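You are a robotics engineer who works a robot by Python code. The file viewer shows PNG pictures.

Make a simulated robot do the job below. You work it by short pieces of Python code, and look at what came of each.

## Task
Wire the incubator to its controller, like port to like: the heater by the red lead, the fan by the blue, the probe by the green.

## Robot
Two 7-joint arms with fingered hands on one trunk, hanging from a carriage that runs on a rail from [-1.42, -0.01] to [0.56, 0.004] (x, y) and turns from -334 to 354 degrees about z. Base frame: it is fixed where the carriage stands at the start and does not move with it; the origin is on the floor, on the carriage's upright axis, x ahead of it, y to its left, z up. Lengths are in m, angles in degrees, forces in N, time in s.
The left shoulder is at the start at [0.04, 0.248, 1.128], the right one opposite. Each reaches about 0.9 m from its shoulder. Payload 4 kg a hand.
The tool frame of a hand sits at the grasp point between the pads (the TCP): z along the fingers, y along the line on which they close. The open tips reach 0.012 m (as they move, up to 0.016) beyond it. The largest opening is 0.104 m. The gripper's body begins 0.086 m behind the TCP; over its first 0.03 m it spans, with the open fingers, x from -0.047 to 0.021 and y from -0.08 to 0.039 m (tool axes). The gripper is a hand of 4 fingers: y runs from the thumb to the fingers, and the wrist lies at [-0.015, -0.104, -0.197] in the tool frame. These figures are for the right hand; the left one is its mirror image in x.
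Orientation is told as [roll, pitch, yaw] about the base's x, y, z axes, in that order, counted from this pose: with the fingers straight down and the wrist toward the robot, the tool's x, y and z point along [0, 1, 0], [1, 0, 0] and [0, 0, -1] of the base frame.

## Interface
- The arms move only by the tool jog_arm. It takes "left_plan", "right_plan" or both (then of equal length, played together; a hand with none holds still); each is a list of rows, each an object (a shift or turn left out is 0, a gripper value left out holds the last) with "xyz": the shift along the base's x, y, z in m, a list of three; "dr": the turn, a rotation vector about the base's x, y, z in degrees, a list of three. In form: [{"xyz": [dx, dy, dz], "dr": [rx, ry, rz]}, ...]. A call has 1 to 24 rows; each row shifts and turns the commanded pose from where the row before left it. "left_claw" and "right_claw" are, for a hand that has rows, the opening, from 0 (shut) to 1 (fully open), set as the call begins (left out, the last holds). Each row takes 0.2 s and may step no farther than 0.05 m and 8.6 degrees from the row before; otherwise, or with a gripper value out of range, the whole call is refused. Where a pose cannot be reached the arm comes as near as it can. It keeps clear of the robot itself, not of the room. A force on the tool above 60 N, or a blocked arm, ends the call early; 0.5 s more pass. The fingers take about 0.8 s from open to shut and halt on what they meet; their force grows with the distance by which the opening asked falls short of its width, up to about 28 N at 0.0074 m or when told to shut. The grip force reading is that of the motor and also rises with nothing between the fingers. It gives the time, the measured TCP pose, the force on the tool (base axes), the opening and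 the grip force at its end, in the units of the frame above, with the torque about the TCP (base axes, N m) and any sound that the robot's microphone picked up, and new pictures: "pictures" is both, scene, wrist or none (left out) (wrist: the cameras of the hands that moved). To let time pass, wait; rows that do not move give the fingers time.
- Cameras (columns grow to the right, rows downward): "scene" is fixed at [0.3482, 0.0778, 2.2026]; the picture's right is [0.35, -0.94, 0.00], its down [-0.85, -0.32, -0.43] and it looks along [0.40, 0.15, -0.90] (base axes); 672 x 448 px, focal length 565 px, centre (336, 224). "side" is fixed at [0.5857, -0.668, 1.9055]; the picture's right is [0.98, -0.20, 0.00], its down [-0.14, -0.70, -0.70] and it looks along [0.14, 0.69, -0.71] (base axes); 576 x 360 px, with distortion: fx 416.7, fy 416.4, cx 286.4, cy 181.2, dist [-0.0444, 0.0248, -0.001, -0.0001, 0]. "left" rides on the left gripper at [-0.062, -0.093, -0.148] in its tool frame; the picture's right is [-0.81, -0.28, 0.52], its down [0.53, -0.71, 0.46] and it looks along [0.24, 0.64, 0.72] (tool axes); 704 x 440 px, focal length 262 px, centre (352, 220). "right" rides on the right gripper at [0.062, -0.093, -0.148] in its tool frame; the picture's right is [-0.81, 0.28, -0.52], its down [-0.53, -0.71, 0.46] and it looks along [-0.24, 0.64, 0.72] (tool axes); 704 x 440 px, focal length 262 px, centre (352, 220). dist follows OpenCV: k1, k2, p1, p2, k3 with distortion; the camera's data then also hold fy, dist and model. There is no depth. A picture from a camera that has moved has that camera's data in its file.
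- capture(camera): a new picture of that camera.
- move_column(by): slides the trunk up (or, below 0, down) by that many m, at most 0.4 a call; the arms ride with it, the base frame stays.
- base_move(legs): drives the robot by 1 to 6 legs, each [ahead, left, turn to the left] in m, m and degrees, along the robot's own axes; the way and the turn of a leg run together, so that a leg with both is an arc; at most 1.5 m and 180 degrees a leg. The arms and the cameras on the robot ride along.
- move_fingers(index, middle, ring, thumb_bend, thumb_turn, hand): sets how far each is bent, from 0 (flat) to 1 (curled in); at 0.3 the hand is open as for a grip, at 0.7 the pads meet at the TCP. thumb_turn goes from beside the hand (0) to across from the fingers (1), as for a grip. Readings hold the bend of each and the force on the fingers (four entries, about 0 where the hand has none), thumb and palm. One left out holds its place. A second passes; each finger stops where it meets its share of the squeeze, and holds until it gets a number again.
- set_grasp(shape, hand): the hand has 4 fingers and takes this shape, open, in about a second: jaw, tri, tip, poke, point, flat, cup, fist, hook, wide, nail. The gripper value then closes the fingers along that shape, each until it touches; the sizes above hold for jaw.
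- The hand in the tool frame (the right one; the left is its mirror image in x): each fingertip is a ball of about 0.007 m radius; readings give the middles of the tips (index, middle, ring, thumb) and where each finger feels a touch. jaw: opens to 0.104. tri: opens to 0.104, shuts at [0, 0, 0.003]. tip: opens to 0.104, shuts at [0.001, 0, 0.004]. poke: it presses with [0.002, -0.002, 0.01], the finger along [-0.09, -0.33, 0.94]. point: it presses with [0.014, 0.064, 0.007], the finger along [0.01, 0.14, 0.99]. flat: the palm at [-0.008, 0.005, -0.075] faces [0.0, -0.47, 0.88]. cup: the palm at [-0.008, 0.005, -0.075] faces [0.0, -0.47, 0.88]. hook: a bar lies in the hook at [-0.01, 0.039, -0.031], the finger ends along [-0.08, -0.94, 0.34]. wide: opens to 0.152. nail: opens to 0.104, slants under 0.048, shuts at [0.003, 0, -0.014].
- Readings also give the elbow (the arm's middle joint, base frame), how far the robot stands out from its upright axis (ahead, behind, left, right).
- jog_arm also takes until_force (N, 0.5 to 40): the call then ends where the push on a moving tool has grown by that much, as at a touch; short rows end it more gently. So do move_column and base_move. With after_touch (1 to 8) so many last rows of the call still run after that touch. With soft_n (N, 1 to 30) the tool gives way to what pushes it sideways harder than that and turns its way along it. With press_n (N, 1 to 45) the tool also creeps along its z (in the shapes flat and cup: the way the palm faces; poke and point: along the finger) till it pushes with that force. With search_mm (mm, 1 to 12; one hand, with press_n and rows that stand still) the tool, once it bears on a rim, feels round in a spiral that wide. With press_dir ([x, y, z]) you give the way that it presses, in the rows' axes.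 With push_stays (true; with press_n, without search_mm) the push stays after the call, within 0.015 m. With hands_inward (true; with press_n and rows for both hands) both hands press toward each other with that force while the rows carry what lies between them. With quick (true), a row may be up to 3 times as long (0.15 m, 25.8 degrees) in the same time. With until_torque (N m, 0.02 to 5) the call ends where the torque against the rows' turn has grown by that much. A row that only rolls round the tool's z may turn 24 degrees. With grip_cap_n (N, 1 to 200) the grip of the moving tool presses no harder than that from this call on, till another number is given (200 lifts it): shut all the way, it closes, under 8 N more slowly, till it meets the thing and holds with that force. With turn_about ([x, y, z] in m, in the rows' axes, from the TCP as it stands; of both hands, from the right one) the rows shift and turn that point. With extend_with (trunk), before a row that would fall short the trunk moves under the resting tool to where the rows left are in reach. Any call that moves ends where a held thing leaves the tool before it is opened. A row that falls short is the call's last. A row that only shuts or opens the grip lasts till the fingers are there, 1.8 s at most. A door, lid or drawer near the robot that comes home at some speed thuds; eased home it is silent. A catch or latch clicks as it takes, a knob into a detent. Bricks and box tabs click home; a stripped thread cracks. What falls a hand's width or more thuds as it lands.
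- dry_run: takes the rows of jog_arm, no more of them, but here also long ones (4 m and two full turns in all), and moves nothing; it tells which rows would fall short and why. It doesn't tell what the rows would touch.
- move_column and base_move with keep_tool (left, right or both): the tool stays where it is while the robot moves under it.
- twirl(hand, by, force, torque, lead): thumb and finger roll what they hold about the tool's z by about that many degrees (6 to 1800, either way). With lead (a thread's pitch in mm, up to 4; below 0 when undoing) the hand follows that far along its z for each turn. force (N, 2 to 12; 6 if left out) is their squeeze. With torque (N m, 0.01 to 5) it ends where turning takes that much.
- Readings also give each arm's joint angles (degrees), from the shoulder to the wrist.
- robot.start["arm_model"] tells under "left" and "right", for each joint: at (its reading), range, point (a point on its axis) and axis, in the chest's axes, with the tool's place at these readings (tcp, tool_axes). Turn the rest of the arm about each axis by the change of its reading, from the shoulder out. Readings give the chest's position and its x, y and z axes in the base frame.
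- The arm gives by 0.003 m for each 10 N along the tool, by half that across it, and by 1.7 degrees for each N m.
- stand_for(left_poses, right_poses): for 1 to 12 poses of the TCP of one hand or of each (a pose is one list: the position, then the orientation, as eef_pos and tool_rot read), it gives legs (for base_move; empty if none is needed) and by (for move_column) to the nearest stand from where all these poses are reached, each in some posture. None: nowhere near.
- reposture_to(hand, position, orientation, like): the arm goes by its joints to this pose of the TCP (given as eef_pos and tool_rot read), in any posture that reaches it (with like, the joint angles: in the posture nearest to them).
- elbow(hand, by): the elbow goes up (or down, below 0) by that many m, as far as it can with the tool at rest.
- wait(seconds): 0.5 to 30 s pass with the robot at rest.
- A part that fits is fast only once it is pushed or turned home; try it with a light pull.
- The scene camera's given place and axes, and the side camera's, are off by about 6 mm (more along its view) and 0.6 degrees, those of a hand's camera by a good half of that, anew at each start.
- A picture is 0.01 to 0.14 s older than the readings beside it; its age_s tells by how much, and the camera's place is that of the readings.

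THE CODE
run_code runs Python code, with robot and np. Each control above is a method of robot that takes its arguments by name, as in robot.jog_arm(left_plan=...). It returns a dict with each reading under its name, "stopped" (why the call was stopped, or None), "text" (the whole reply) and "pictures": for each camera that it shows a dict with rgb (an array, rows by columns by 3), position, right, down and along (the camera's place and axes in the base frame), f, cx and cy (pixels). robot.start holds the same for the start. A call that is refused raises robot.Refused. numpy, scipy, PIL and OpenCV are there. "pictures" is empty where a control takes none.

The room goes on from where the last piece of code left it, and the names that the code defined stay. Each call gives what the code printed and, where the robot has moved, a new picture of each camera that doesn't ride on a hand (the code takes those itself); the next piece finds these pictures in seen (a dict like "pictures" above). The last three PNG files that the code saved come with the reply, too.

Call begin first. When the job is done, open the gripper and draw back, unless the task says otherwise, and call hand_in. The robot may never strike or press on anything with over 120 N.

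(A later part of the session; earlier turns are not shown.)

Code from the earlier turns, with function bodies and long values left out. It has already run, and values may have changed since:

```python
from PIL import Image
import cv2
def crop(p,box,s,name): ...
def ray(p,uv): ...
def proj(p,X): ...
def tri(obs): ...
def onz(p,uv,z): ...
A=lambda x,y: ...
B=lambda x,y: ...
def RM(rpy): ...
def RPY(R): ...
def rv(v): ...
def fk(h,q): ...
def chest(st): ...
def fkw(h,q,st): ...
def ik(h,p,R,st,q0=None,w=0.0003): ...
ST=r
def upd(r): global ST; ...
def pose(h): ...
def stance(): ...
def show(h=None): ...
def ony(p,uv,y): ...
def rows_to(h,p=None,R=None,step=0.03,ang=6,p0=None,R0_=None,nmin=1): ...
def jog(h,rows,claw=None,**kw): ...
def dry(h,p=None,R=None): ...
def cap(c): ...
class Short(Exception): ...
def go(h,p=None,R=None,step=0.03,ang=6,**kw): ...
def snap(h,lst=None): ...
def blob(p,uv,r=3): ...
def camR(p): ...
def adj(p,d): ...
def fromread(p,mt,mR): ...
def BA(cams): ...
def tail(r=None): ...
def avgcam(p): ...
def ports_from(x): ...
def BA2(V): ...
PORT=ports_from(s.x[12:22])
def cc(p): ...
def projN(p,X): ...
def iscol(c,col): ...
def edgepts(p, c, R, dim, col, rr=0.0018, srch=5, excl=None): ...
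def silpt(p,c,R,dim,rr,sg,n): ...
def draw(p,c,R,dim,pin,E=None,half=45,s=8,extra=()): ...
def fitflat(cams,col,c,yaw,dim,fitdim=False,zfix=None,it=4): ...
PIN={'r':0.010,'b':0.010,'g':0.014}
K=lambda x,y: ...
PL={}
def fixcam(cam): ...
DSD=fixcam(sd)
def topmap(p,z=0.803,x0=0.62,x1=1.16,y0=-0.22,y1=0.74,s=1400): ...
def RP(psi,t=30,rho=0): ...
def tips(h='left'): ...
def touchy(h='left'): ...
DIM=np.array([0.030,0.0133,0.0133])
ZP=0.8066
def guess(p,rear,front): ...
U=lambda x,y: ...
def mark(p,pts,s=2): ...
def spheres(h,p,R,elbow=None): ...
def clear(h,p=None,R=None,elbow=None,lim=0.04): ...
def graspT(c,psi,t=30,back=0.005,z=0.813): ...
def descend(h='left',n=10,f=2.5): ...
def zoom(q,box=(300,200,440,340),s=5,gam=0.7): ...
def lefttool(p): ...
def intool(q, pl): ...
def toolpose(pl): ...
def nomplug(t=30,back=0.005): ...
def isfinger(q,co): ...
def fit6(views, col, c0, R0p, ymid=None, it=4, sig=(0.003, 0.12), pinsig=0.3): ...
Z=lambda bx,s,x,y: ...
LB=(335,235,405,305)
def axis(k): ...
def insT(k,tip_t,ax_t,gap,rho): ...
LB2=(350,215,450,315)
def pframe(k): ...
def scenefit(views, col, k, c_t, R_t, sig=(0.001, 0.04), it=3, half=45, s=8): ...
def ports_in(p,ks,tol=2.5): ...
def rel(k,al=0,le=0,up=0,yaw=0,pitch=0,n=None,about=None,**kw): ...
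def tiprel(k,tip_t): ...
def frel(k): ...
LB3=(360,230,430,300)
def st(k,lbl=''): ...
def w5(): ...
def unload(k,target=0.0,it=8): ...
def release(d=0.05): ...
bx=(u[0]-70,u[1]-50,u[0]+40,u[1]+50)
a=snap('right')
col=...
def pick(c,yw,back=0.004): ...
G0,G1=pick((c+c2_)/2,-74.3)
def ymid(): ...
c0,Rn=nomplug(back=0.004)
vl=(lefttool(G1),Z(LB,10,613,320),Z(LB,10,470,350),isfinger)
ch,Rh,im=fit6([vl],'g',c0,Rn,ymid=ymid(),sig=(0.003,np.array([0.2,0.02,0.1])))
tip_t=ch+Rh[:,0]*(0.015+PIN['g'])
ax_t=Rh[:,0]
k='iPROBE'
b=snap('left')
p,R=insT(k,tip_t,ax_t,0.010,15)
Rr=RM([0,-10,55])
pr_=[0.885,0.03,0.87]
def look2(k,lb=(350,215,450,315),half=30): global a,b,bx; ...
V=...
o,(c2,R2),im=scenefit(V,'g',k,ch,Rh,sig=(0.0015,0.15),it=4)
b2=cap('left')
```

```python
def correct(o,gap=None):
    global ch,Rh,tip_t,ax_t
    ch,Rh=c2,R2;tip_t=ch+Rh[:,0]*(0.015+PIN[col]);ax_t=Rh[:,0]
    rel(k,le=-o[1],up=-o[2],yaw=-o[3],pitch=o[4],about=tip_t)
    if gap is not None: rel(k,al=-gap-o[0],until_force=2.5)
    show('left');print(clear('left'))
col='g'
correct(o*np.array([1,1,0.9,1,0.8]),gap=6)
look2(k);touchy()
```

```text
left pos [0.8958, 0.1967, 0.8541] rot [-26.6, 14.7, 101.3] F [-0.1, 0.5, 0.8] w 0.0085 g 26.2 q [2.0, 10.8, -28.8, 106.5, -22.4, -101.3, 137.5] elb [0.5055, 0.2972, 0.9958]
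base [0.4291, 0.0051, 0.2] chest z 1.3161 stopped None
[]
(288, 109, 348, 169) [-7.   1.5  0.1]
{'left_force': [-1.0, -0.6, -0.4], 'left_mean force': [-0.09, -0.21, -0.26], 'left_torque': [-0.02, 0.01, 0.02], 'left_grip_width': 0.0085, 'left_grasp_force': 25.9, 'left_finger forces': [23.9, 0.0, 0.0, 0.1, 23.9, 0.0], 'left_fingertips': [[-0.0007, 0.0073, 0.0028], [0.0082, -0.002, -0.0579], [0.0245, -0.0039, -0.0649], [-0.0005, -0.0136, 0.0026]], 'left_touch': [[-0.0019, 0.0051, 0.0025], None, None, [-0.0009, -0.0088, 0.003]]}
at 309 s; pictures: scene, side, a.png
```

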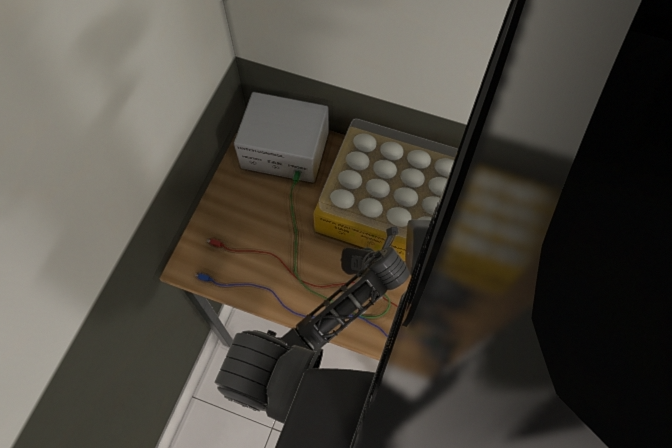

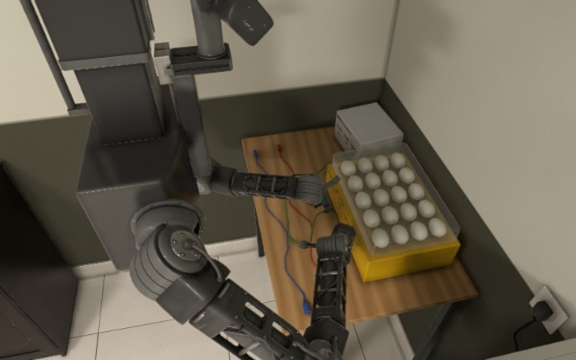

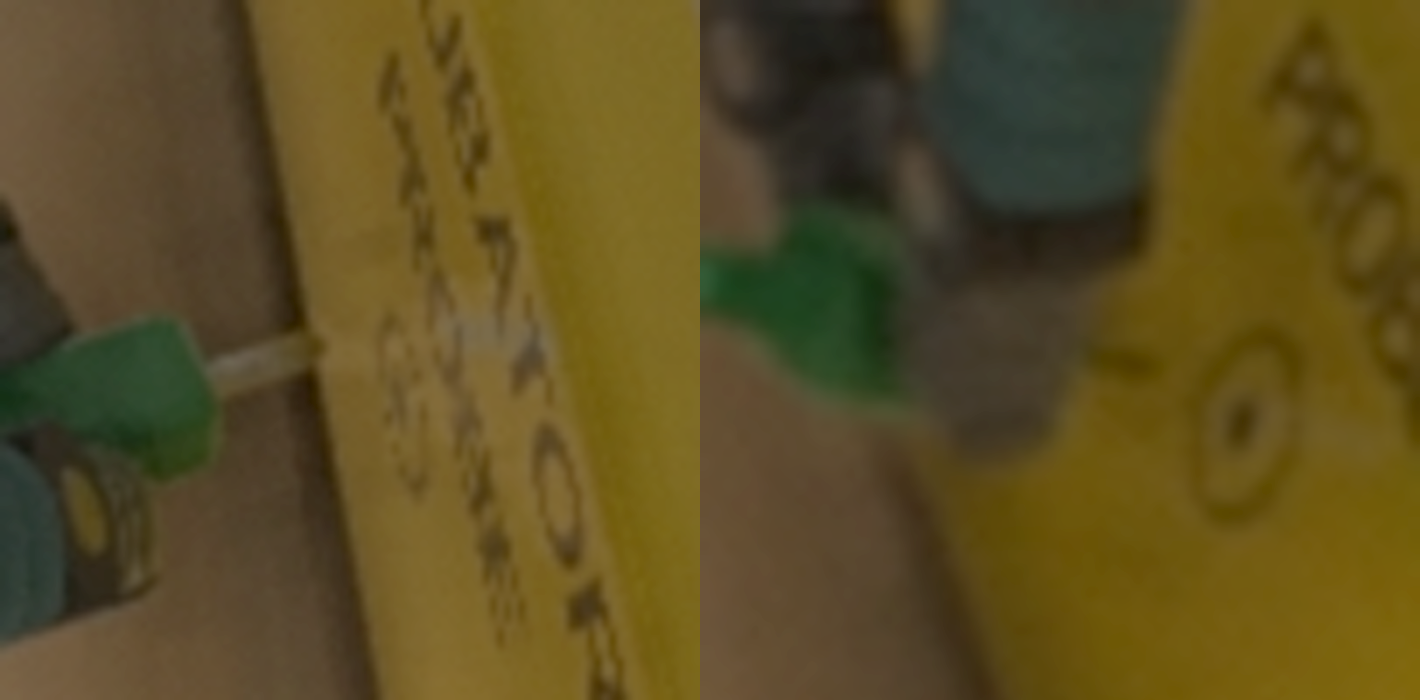

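```python
rel(k,al=-12)
def bodyang(p,col):
    # slope of the plug's upper edge and its front corner, in the left picture
    m=iscol(cv2.resize(p['rgb'][235:305,335:405],None,fx=4,fy=4,interpolation=cv2.INTER_CUBIC).astype(float),col)
    m=cv2.morphologyEx(m.astype(np.uint8),cv2.MORPH_OPEN,np.ones((5,5),np.uint8))>0
    xs=np.arange(20,135);ys=np.array([np.argmax(m[:,x]) for x in xs]);f=np.polyfit(xs,ys,1)
    return round(np.degrees(np.arctan(f[0])),1),round(np.polyval(f,150)/4,1),round(np.where(m.any(0))[0].max()/4,1)
def watch(n,dt=0.5):
    out=[]
    for i in range(n):
        upd(robot.wait(seconds=dt));p=cap('left');out.append(p)
        print(ST['time'],bodyang(p,col),ST['left_grasp_force'],ST['left_fingertips'][0],ST['left_fingertips'][3],ST['left_bend'])
    return out
w1=watch(8,1.0)
jog('left',[{}]*3,claw=0,grip_cap_n=11)
w2=watch(8,1.0)
Image.fromarray(np.vstack([np.hstack([zoom(p,LB,3) for p in w]) for w in(w1,w2)])).save('a.png')
```

```text
311.8 (np.float64(-12.6), np.float64(27.5), np.float64(44.0)) 26.1 [-0.0007, 0.0073, 0.0028] [-0.0001, -0.0136, 0.0029] [0.7, 1.0, 1.0, 0.65, 1.0]
312.8 (np.float64(-12.4), np.float64(27.6), np.float64(44.0)) 25.5 [-0.0007, 0.0073, 0.0028] [-0.0001, -0.0136, 0.0029] [0.7, 1.0, 1.0, 0.65, 1.0]
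313.8 (np.float64(-12.7), np.float64(27.4), np.float64(44.0)) 26.1 [-0.0007, 0.0073, 0.0028] [-0.0001, -0.0136, 0.0029] [0.7, 1.0, 1.0, 0.65, 1.0]
314.8 (np.float64(-18.4), np.float64(25.2), np.float64(45.2)) 26.3 [-0.0007, 0.0073, 0.0028] [-0.0019, -0.0138, 0.0031] [0.7, 1.0, 1.0, 0.65, 1.0]
315.8 (np.float64(-17.7), np.float64(25.5), np.float64(45.0)) 25.6 [-0.0007, 0.0073, 0.0028] [-0.0021, -0.0138, 0.0031] [0.69, 1.0, 1.0, 0.65, 1.0]
316.8 (np.float64(-19.1), np.float64(25.3), np.float64(45.0)) 26.0 [-0.0007, 0.0073, 0.0028] [-0.0021, -0.0138, 0.0031] [0.69, 1.0, 1.0, 0.65, 1.0]
317.8 (np.float64(-16.9), np.float64(25.7), np.float64(44.8)) 26.1 [-0.0007, 0.0095, 0.0024] [-0.0021, -0.0138, 0.0031] [0.69, 1.0, 1.0, 0.65, 1.0]
318.8 (np.float64(-16.8), np.float64(25.8), np.float64(44.5)) 26.2 [-0.0007, 0.0095, 0.0024] [-0.0021, -0.0138, 0.0031] [0.69, 1.0, 1.0, 0.65, 1.0]
320.9 (np.float64(-10.5), np.float64(27.4), np.float64(44.2)) 10.7 [-0.0025, 0.0105, 0.0039] [0.0, -0.0146, 0.0032] [0.68, 1.0, 1.0, 0.65, 1.0]
321.9 (np.float64(-19.3), np.float64(24.2), np.float64(44.8)) 10.8 [-0.0006, 0.0102, 0.0026] [-0.002, -0.0143, 0.0027] [0.68, 1.0, 1.0, 0.65, 1.0]
322.9 (np.float64(-17.1), np.float64(24.9), np.float64(44.2)) 10.9 [-0.0009, 0.0102, 0.0035] [-0.0005, -0.0144, 0.0025] [0.68, 1.0, 1.0, 0.65, 1.0]
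323.9 (np.float64(-17.3), np.float64(24.8), np.float64(44.5)) 10.9 [-0.0009, 0.0102, 0.0035] [-0.0005, -0.0144, 0.0025] [0.68, 1.0, 1.0, 0.65, 1.0]
324.9 (np.float64(-15.9), np.float64(25.4), np.float64(44.0)) 11.1 [-0.0009, 0.0102, 0.0035] [-0.0005, -0.0144, 0.0025] [0.68, 1.0, 1.0, 0.65, 1.0]
325.9 (np.float64(-15.2), np.float64(25.6), np.float64(43.8)) 11.4 [-0.0009, 0.0102, 0.0035] [0.0001, -0.0136, 0.0026] [0.68, 1.0, 1.0, 0.65, 1.0]
326.9 (np.float64(-15.4), np.float64(25.6), np.float64(43.8)) 11.4 [-0.0009, 0.0102, 0.0035] [0.0001, -0.0136, 0.0026] [0.68, 1.0, 1.0, 0.65, 1.0]
327.9 (np.float64(-15.3), np.float64(25.5), np.float64(43.8)) 10.9 [-0.0009, 0.0102, 0.0035] [0.0001, -0.0136, 0.0026] [0.68, 1.0, 1.0, 0.65, 1.0]
at 328 s; pictures: scene, side, a.png
```

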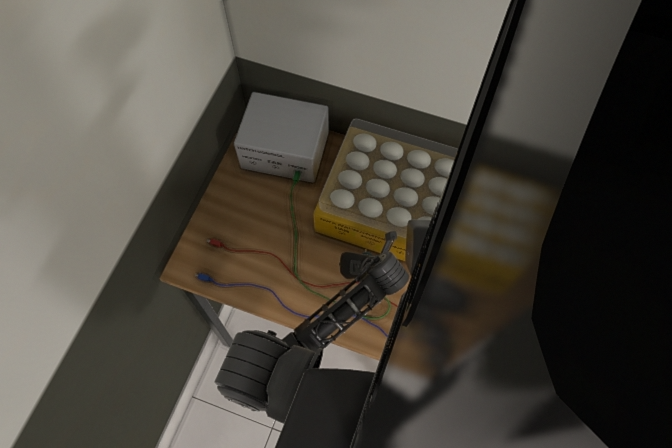

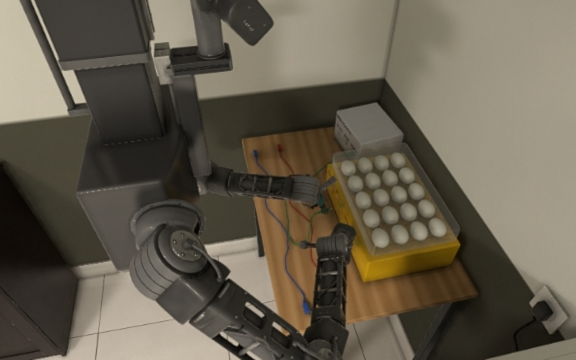

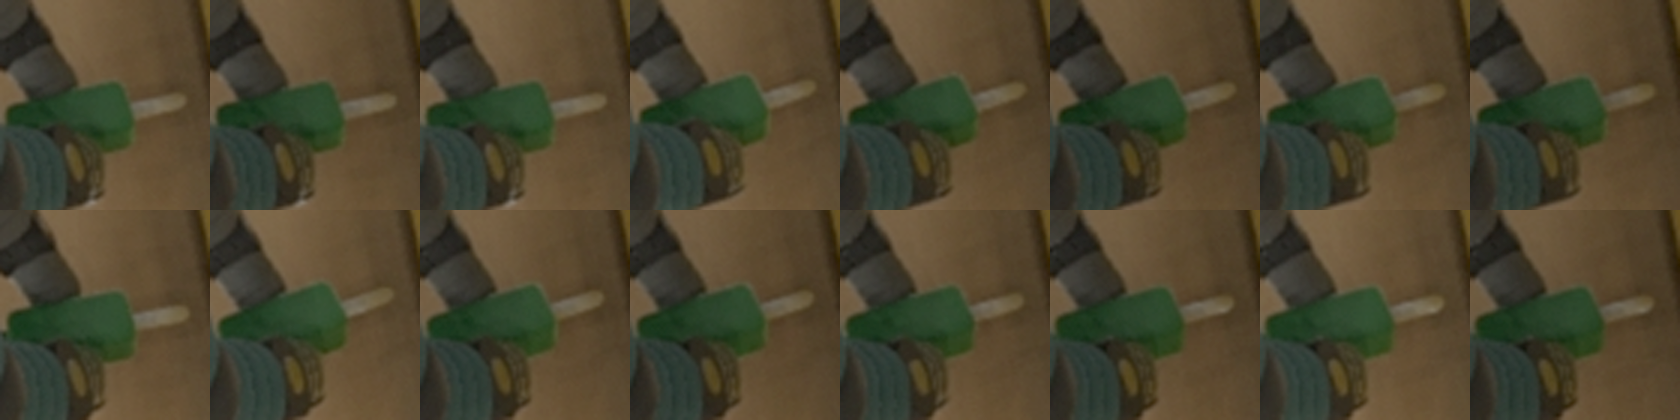

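```python
w2=watch(3,1.0)
c0,Rn=nomplug(back=0.004)
ch,Rh,im=fit6([(lefttool(w2[-1]),None,None,isfinger)],'g',c0,Rn@rv([10,-3,0]),ymid=ymid(),sig=(0.003,np.array([0.2,0.02,0.15])))
tip_t=ch+Rh[:,0]*(0.015+PIN[col]);ax_t=Rh[:,0]
p,R=insT(k,tip_t,ax_t,0.008,15)
go('left',p,R,step=0.004,ang=2,until_force=3);show('left')
watch(3,1.0)
look2(k)
```

```text
328.9 (np.float64(-15.4), np.float64(25.5), np.float64(43.8)) 11.3 [-0.0009, 0.0102, 0.0035] [0.0001, -0.0136, 0.0026] [0.68, 1.0, 1.0, 0.65, 1.0]
329.9 (np.float64(-15.3), np.float64(25.6), np.float64(43.8)) 11.3 [-0.0009, 0.0102, 0.0035] [0.0001, -0.0136, 0.0026] [0.68, 1.0, 1.0, 0.65, 1.0]
330.9 (np.float64(-15.7), np.float64(25.4), np.float64(43.8)) 10.7 [-0.0009, 0.0102, 0.0035] [0.0001, -0.0136, 0.0026] [0.68, 1.0, 1.0, 0.65, 1.0]
dc(mm, along/side/up) [-1.2702  0.0209 -1.1446] roll,pitch(down+),yaw [0.576  0.028  1.0262] tip rel nominal [28.2251  0.5493 -1.1564] offs []
left pos [0.8955, 0.1964, 0.8575] rot [-26.8, 15.1, 89.9] F [0.3, 0.3, -0.9] w 0.0105 g 10.6 q [0.3, 16.3, -29.5, 110.9, -17.6, -96.1, 130.4] elb [0.4969, 0.3277, 0.9993]
base [0.4291, 0.005, 0.2] chest z 1.3163 stopped None
333.5 (np.float64(-15.6), np.float64(25.5), np.float64(44.0)) 10.8 [-0.0009, 0.0102, 0.0035] [0.0001, -0.0136, 0.0026] [0.68, 1.0, 1.0, 0.65, 1.0]
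334.5 (np.float64(-15.1), np.float64(25.6), np.float64(44.0)) 11.0 [-0.0009, 0.0102, 0.0035] [0.0001, -0.0136, 0.0026] [0.68, 1.0, 1.0, 0.65, 1.0]
335.5 (np.float64(-15.5), np.float64(25.4), np.float64(44.0)) 10.9 [-0.0009, 0.0102, 0.0035] [0.0001, -0.0136, 0.0026] [0.68, 1.0, 1.0, 0.65, 1.0]
(288, 109, 348, 169) [-7.3  1.1  0.2]
at 336 s; pictures: scene, side, a.png
```

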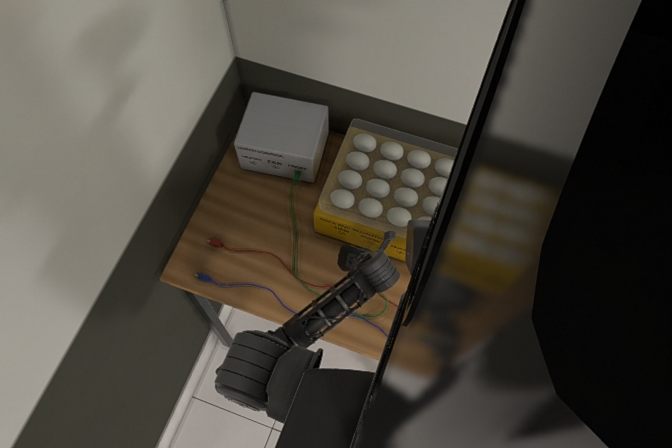

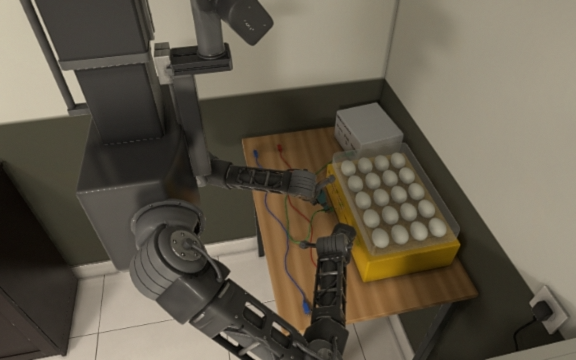

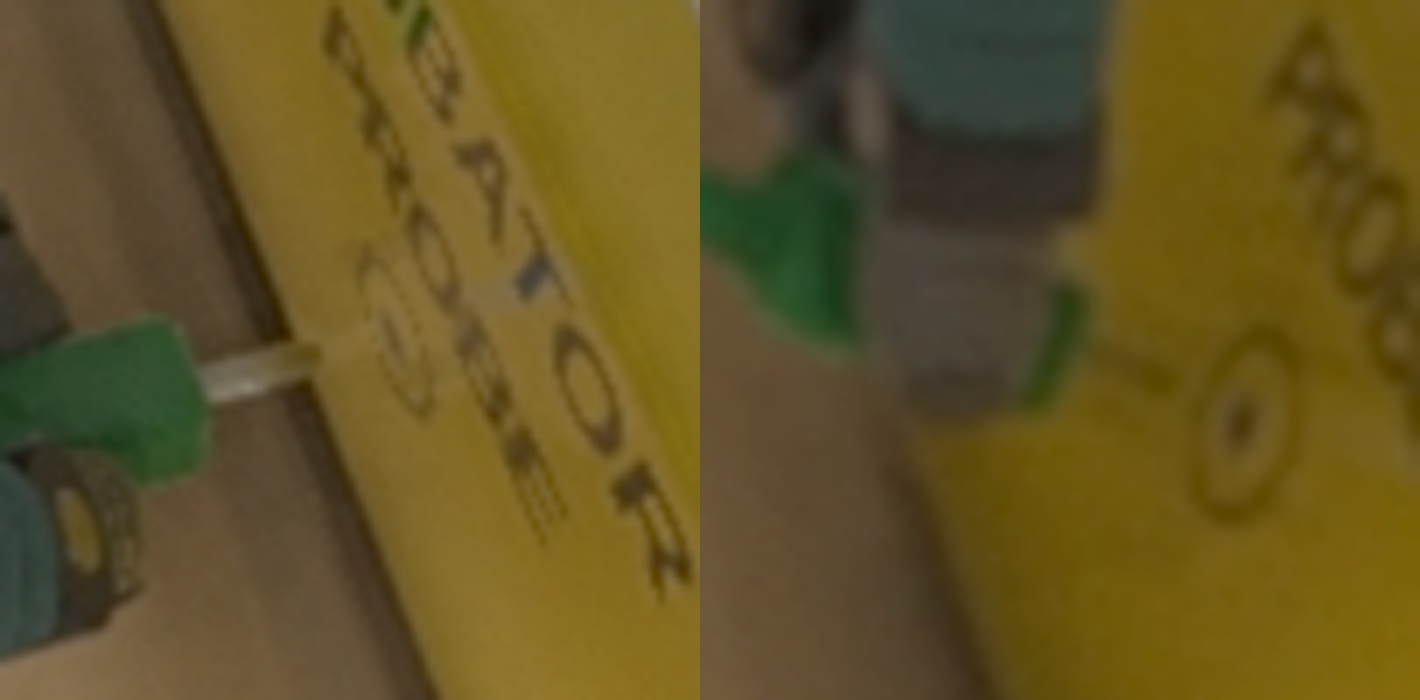

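```python
V=[dict(pic=b,pp=[Z(LB2,7,220,382),Z(LB2,7,295,361)],ports={k:Z(LB2,7,397,334)}),dict(pic=a,pp=[Z(bx,12,410,358),Z(bx,12,465,382)],ports=ports_in(a,['iPROBE','iHEAT']),excl=lambda q,co:isfinger(q,co) or (Z(bx,12,140,0)[0]<q[0]<Z(bx,12,360,0)[0]))]
o,(c2,R2),im=scenefit(V,'g',k,ch,Rh,sig=(0.0015,0.1),it=4);Image.fromarray(im).save('a.png')
```

```text
iPROBE [-0.7 -0.6]; iHEAT [-0.3 -0. ]; 
tip-port mm (along,left,up), axis deg (left,up): [-8.55  0.26  1.41 -0.64 -3.57] +- [0.35 0.31 0.55 0.76 1.16]
 in-hand change [-0.26 -0.83  2.26] [-1.2  3.3 -0.4]
at 336 s; pictures: a.png
```

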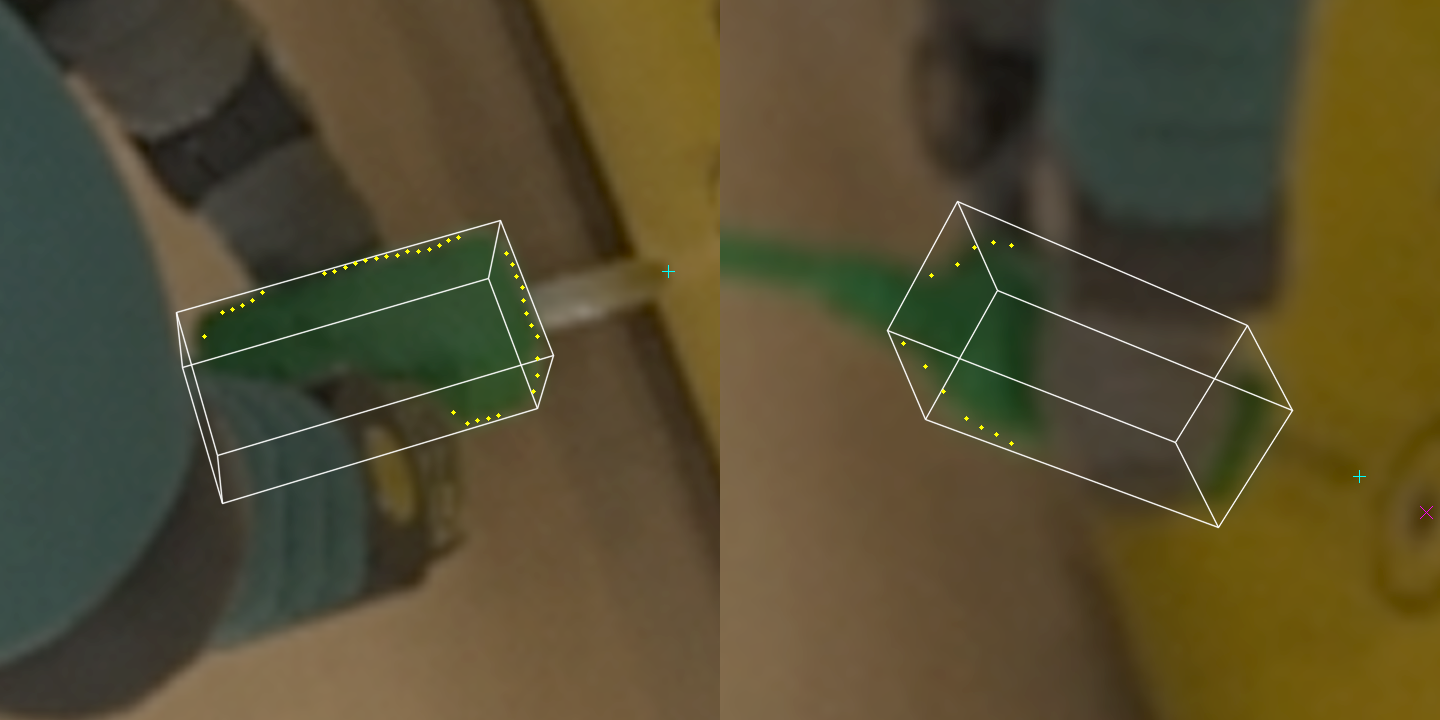

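```python
ref=bodyang(b,col)
correct(o*np.array([1,1,0.8,1,0.85]),gap=3)
b=cap('left');now=bodyang(b,col);print(ref,now);b_pre=b
if abs(now[1]-ref[1])<0.6:
    r=rel(k,al=9,n=12,until_force=3);st(k);print(r['stopped'])
b=snap('left');st(k);a=cap('right')
Image.fromarray(np.hstack([zoom(b_pre,LB3,8),zoom(b,LB3,8),zoom(a,bx,10)[:560]])).save('a.png')
```

```text
left pos [0.9001, 0.1954, 0.855] rot [-30.2, 14.9, 89.6] F [-0.9, 0.1, -1.4] w 0.0105 g 11.7 q [-0.4, 16.2, -29.9, 110.1, -19.8, -92.8, 132.8] elb [0.4942, 0.327, 1.0011]
base [0.4291, 0.0051, 0.2] chest z 1.3163 stopped None
[]
(np.float64(-14.9), np.float64(25.6), np.float64(44.0)) (np.float64(-15.2), np.float64(25.4), np.float64(44.2))
 [ 4.4 -1.8 -0.8] [-2.   0.9 -0.3] grip 10.9 w 0.0105 tq [0.0, 0.0, 0.02] []
None
 [ 4.5 -1.8 -0.8] [-2.8  1.4 -0.1] grip 11.6 w 0.0105 tq [-0.03, 0.01, 0.01] []
at 341 s; pictures: scene, side, a.png
```

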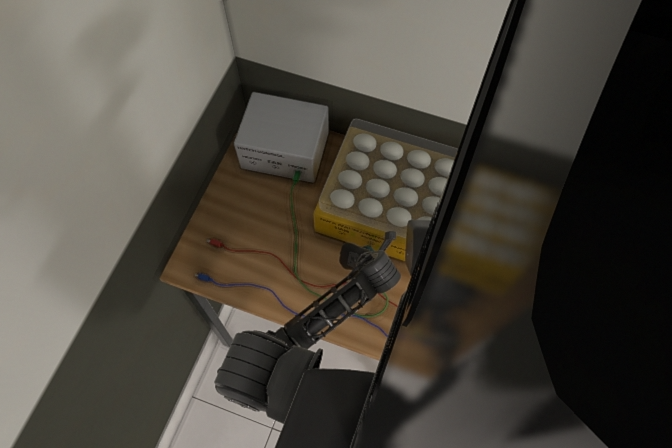

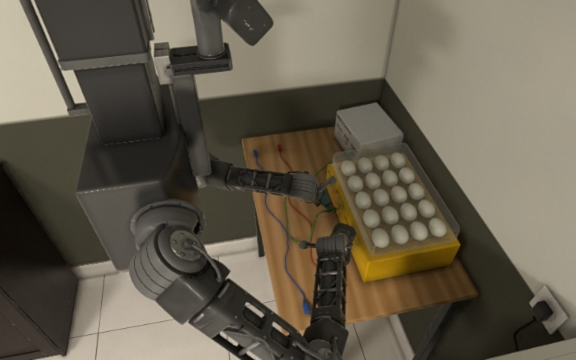

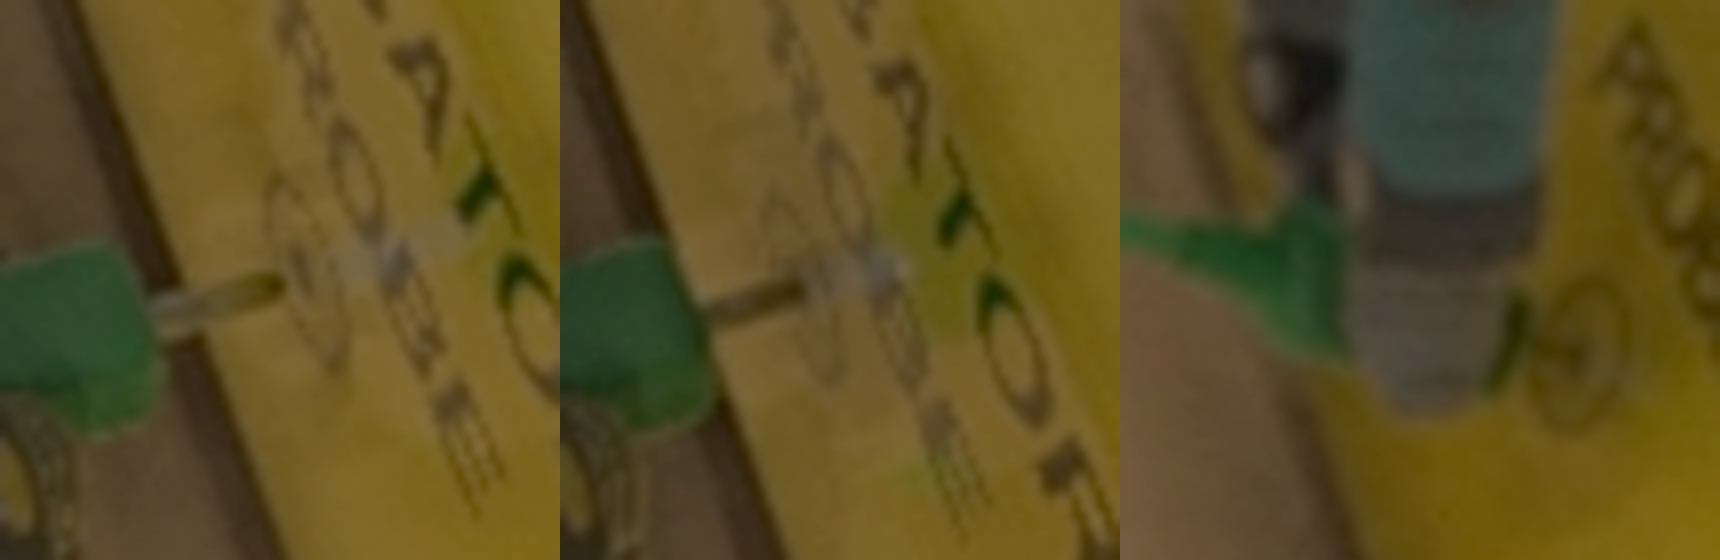

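```python
def heard(): return 'heard' in ST['text']
def pushhome(k,fmax=19,steps=16,cap_n=22):
    snapd=False;after=0
    for i in range(steps):
        f=frel(k);d=np.clip(f[1:]*0.25,-0.6,0.6)
        rel(k,al=2.0 if f[0]>-10 else 1.3,le=d[0],up=d[1],n=2,grip_cap_n=cap_n);h=heard()
        if h: st(k,'!!')
        w5();h=h or heard();st(k,'push')
        if snapd: after+=1
        snapd=snapd or h
        if frel(k)[0]<-fmax or (after>=1 and frel(k)[0]<-15) or after>=4: break
    return snapd
print(pushhome(k,steps=12))
b=cap('left');a=cap('right')
Image.fromarray(np.hstack([zoom(b,(340,230,420,300),10),zoom(a,(bx[0],bx[1]-5,bx[2],bx[3]+5),10)])).save('a.png')
```

```text
push [ 6.2 -0.6 -0.9] [-3.5  1.7  0.1] grip 22.1 w 0.0091 tq [0.03, 0.01, 0.05] []
push [ 8.2  0.7 -0.9] [-3.4  0.   0.2] grip 22.0 w 0.0093 tq [0.0, 0.02, 0.05] []
push [ 8.6  1.1 -2.1] [-7.8  0.8  0.9] grip 21.7 w 0.0091 tq [-0.01, 0.0, 0.06] []
push [ 9.1  1.3 -2.1] [-9.2  0.6  1.7] grip 21.9 w 0.0091 tq [0.02, 0.02, 0.03] []
push [ 9.7 -0.8 -1.4] [-9.6  0.2  0.6] grip 22.1 w 0.0091 tq [0.02, 0.04, 0.0] []
push [12.1 -0.7 -0.7] [-12.6  -0.2   2.2] grip 22.3 w 0.0091 tq [-0.04, 0.01, 0.01] []
!! [15.  -0.1  1.1] [-8.3 -0.2  0.3] grip 21.9 w 0.0091 tq [-0.03, 0.01, 0.0] ['heard: snap']
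push [15.  -0.1  1.1] [-8.2 -0.6  0.2] grip 21.9 w 0.0091 tq [0.0, 0.02, 0.01] []
push [15.6 -0.4 -1.7] [-10.8  -0.5   0.4] grip 22.4 w 0.0091 tq [-0.01, -0.01, -0.02] []
push [15.9 -0.3 -1.8] [-13.2  -0.9   1.3] grip 21.6 w 0.0091 tq [-0.02, 0.06, 0.01] []
push [16.8 -2.  -1.1] [-14.8   0.1   1.7] grip 21.9 w 0.0091 tq [-0.01, 0.06, 0.01] []
push [16.9 -2.  -1.2] [-17.   -0.4   2.8] grip 22.0 w 0.0091 tq [0.01, 0.05, 0.01] []
True
at 354 s; pictures: scene, side, a.png
```

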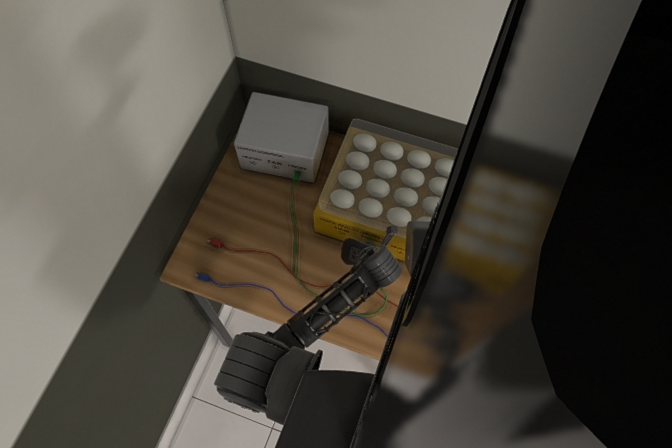

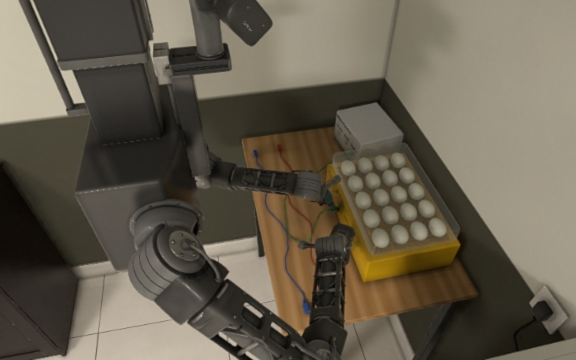

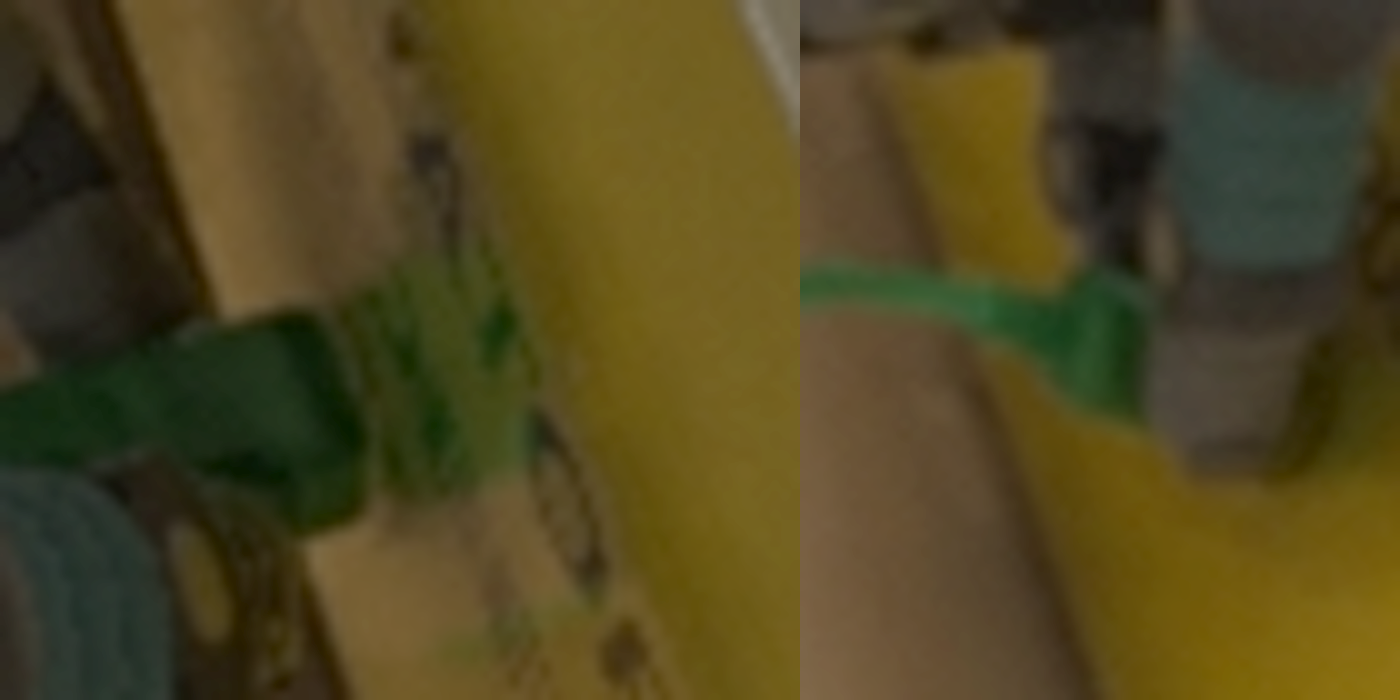

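```python
unload(k);unload(k,2.5);unload(k)
release()
go('left',[0.85,0.30,0.96],RM([-15,0,50]))
a=snap('right');b=cap('left')
crop(a,(0,0,704,440),2,'a.png');crop(b,(0,0,704,440),2,'b.png');print(ports_in(b,['iFAN','iHEAT']),ports_in(a,['iFAN','iHEAT']))
```

```text
unloaded to 0.0 [14.1  0.5 -0.3] [-0.7 -0.4 -0.1] grip 22.1 w 0.009 tq [0.01, 0.0, -0.02] []
unloaded to 2.5 [13.  -0.5 -0.2] [ 2.8 -0.3 -0.1] grip 21.9 w 0.0088 tq [0.0, -0.02, -0.01] []
unloaded to 0.0 [14.1  0.6 -1.2] [-0.5 -0.1  0.7] grip 22.3 w 0.0089 tq [0.02, -0.01, 0.03] []
{'left_force': [0.2, -0.3, 0.0], 'left_mean force': [-0.17, 0.08, 0.17], 'left_torque': [-0.01, -0.01, 0.0], 'left_grip_width': 0.0309, 'left_grasp_force': 0.0, 'left_finger forces': [0.0, 0.0, 0.0, 0.0, 0.0, 0.0], 'left_fingertips': [[-0.0001, 0.0224, 0.004], [0.0092, -0.0036, -0.0482], [0.0246, -0.0074, -0.0566], [-0.0002, -0.0221, 0.0029]]}
left pos [0.892, 0.2069, 0.897] rot [-30.1, 15.0, 89.6] F [-0.5, -0.4, 0.0] w 0.0309 g 0.0 q [-0.9, 18.1, -28.1, 117.9, -18.1, -98.6, 129.8] elb [0.4912, 0.3365, 1.0027]
base [0.4291, 0.0051, 0.2] chest z 1.3158 stopped None
iFAN [-0.5  0.3]; iHEAT [-1.7 -0. ]; 
iFAN [-1.1 -0.6]; iHEAT [-1.1 -0.6]; 
{'iFAN': array([440.3678, 259.716 ]), 'iHEAT': array([644.1038, 335.2415])} {'iFAN': array([314.9374, 102.0035]), 'iHEAT': array([355.5158, 197.7702])}
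at 376 s; pictures: scene, side, a.png, b.png
```

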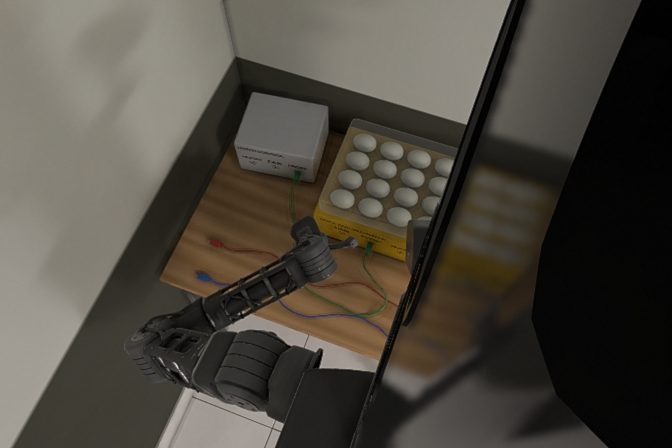

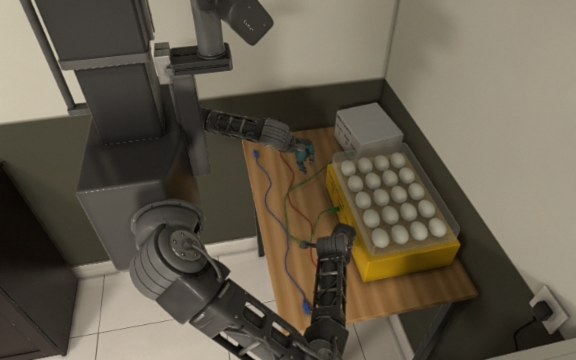

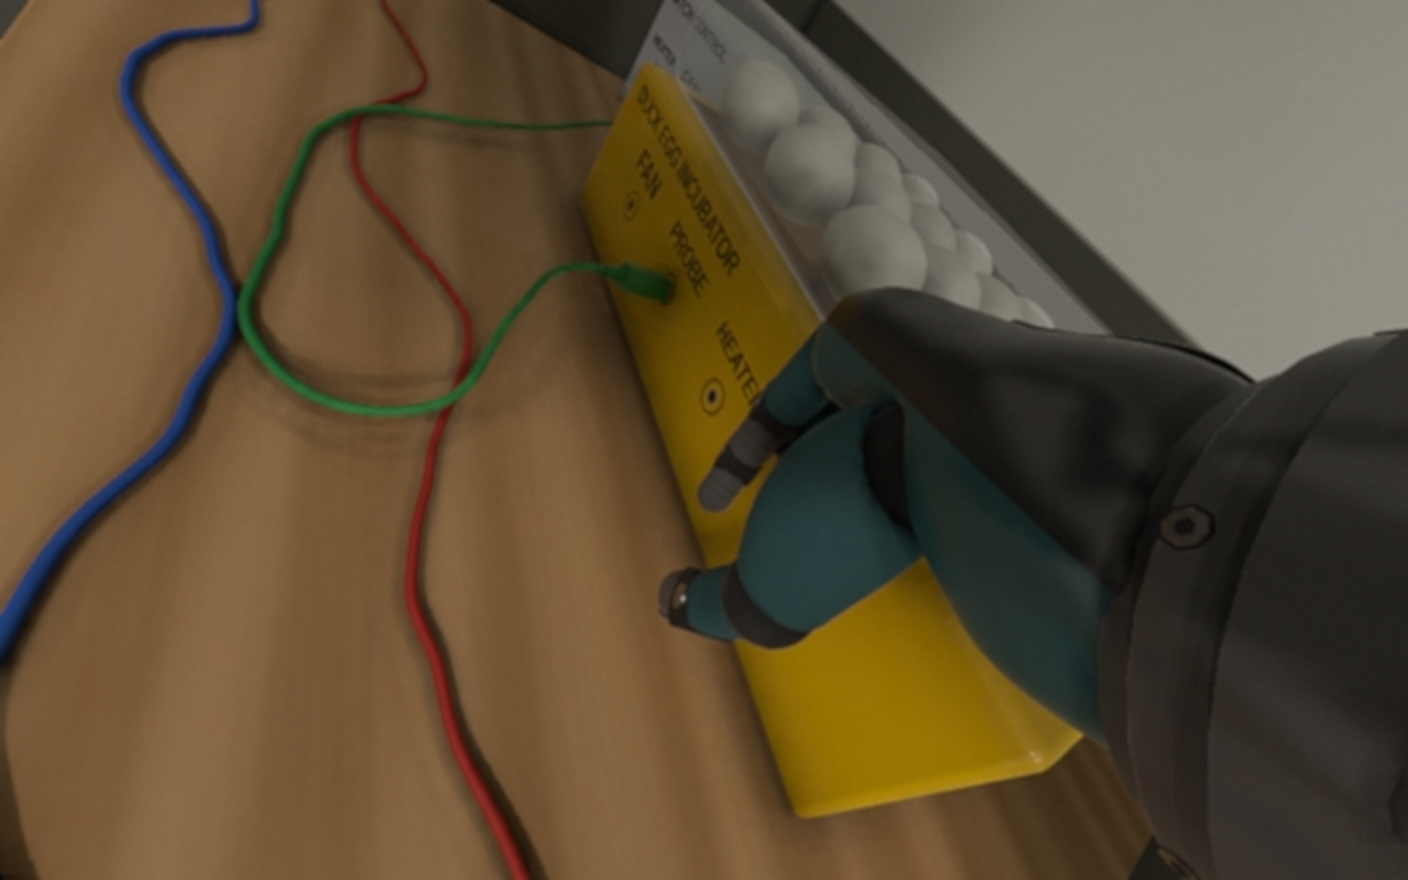

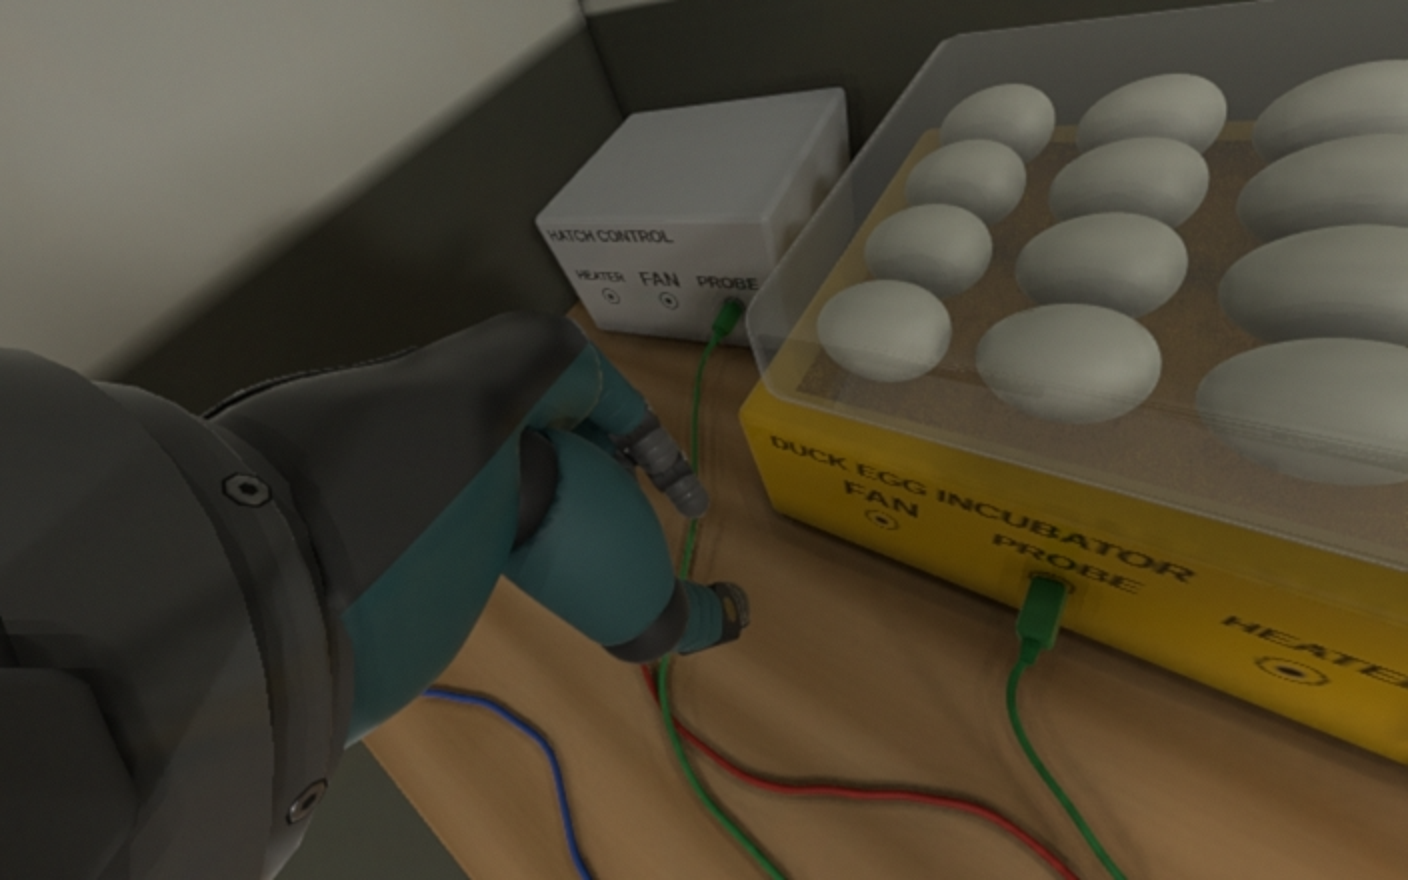

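```python
go('right',[0.86,-0.02,0.95],[0,-15,45])
go('left',[0.82,0.50,0.92],RP(0));show('left')
go('left',[0.77,0.55,0.91],RP(35),ang=4);show('left')
b=snap('left');crop(b,(0,0,704,440),2,'b.png')
gp,gR=graspT([0.707,0.573,ZP],88)
print(dry('left',gp+[0,0,0.07],gR))
```

```text
left pos [0.8208, 0.4998, 0.922] rot [-30.0, 0.1, 89.7] F [0.7, 0.4, 0.0] w 0.0309 g 0.0 q [-33.8, 43.7, 11.3, 125.8, -2.6, -77.8, 121.8] elb [0.363, 0.4808, 1.1057]
base [0.4291, 0.0051, 0.2] chest z 1.3164 stopped None
left pos [0.7708, 0.5491, 0.9093] rot [-30.2, 0.5, 124.8] F [-0.4, 0.0, 0.7] w 0.0309 g 0.2 q [-24.4, 33.6, 10.5, 120.0, -11.2, -100.9, 136.2] elb [0.3886, 0.4361, 1.058]
base [0.4291, 0.0051, 0.2] chest z 1.3165 stopped None
every row is in reach
left fingertips at the last pose, as now bent (base frame): [[0.683, 0.571, 0.88], [0.708, 0.537, 0.919], [0.711, 0.519, 0.919], [0.728, 0.569, 0.88]]
at 382 s; pictures: scene, side, b.png
```

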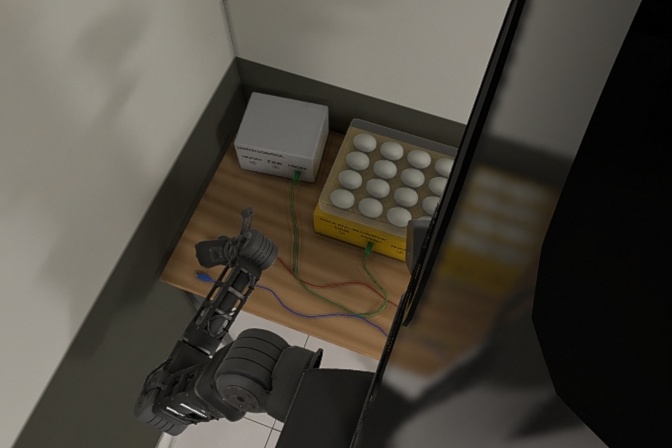

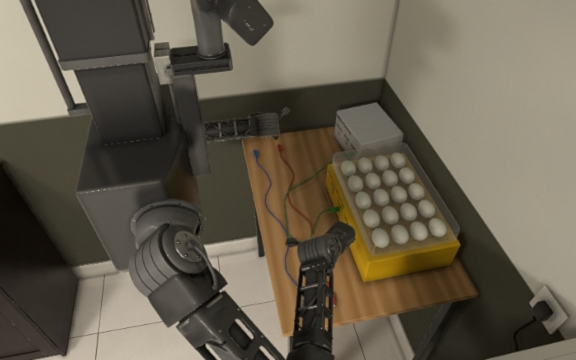

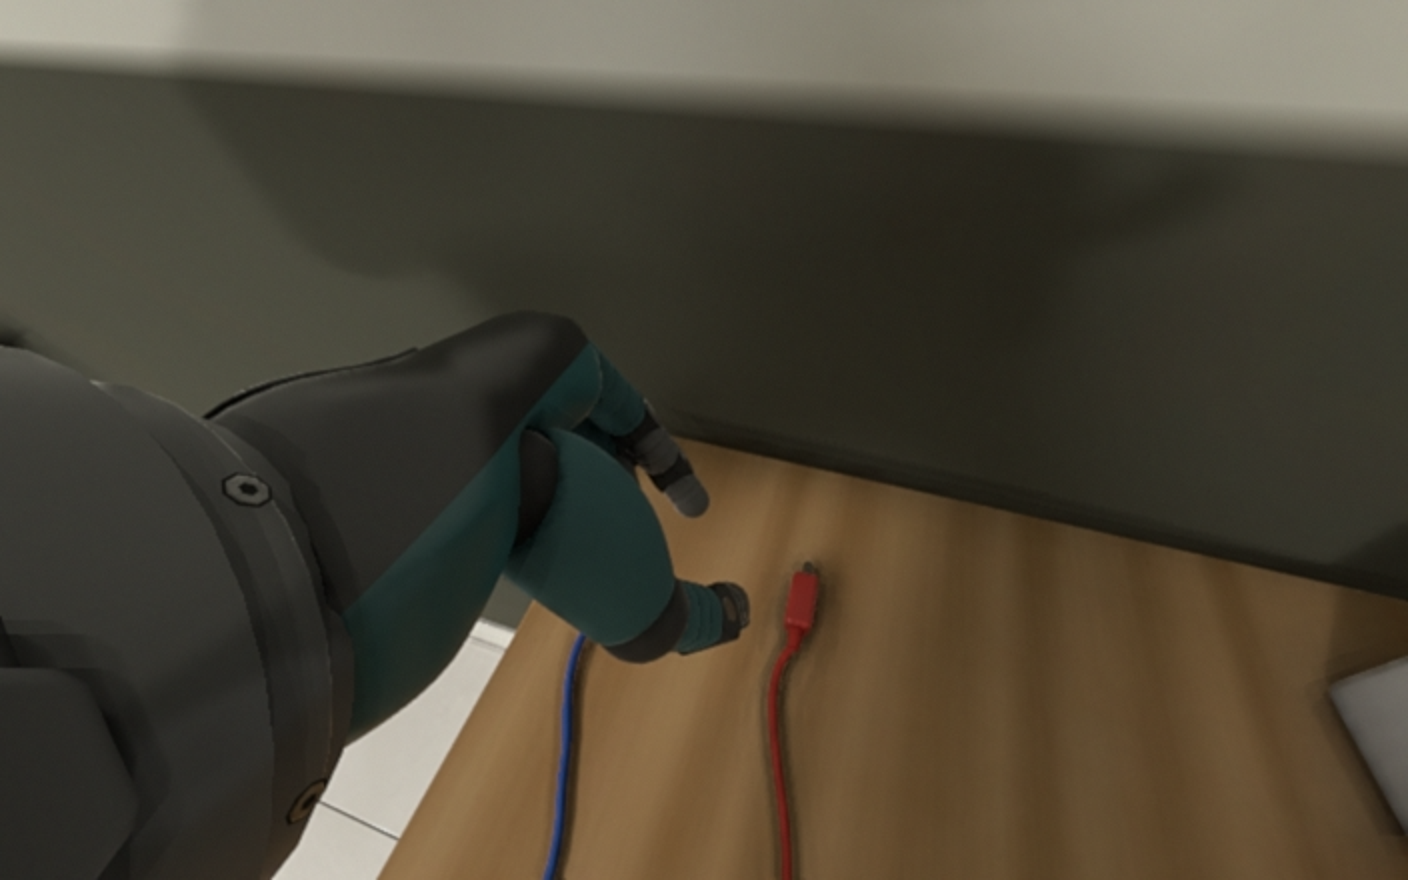

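```python
q=cc(b);c,yw=guess(q,(400,312),(402,289));c,yw,dm,im0=fitflat([q],'r',c,yw,DIM,zfix=ZP);print('rL',c,yw);PL['rL']=(c,yw)
go('left',gp+[0,-0.04,0.06],gR,ang=4,step=0.02);show('left');print(clear('left'))
b=snap('left');c,yw,dm,im=fitflat([cc(b)],'b',[0.707,0.573,ZP],88,DIM,zfix=ZP);print(c,yw);PL['bL']=(c,yw)
Image.fromarray(np.hstack([im0[0],im[0]])).save('a.png');crop(b,(0,0,704,440),2,'b.png')
```

```text
rL [0.8085 0.5879 0.8066] 92.31527484588435
left pos [0.7064, 0.5289, 0.8737] rot [-29.7, 0.0, 178.3] F [0.1, 0.1, -0.2] w 0.0309 g 0.0 q [2.1, -5.7, 30.5, 103.3, -53.0, -114.9, 140.9] elb [0.5071, 0.235, 0.9909]
base [0.4291, 0.0051, 0.2] chest z 1.3164 stopped None
[]
[0.7027 0.5765 0.8065] 93.45316764319695
at 385 s; pictures: scene, side, a.png, b.png
```

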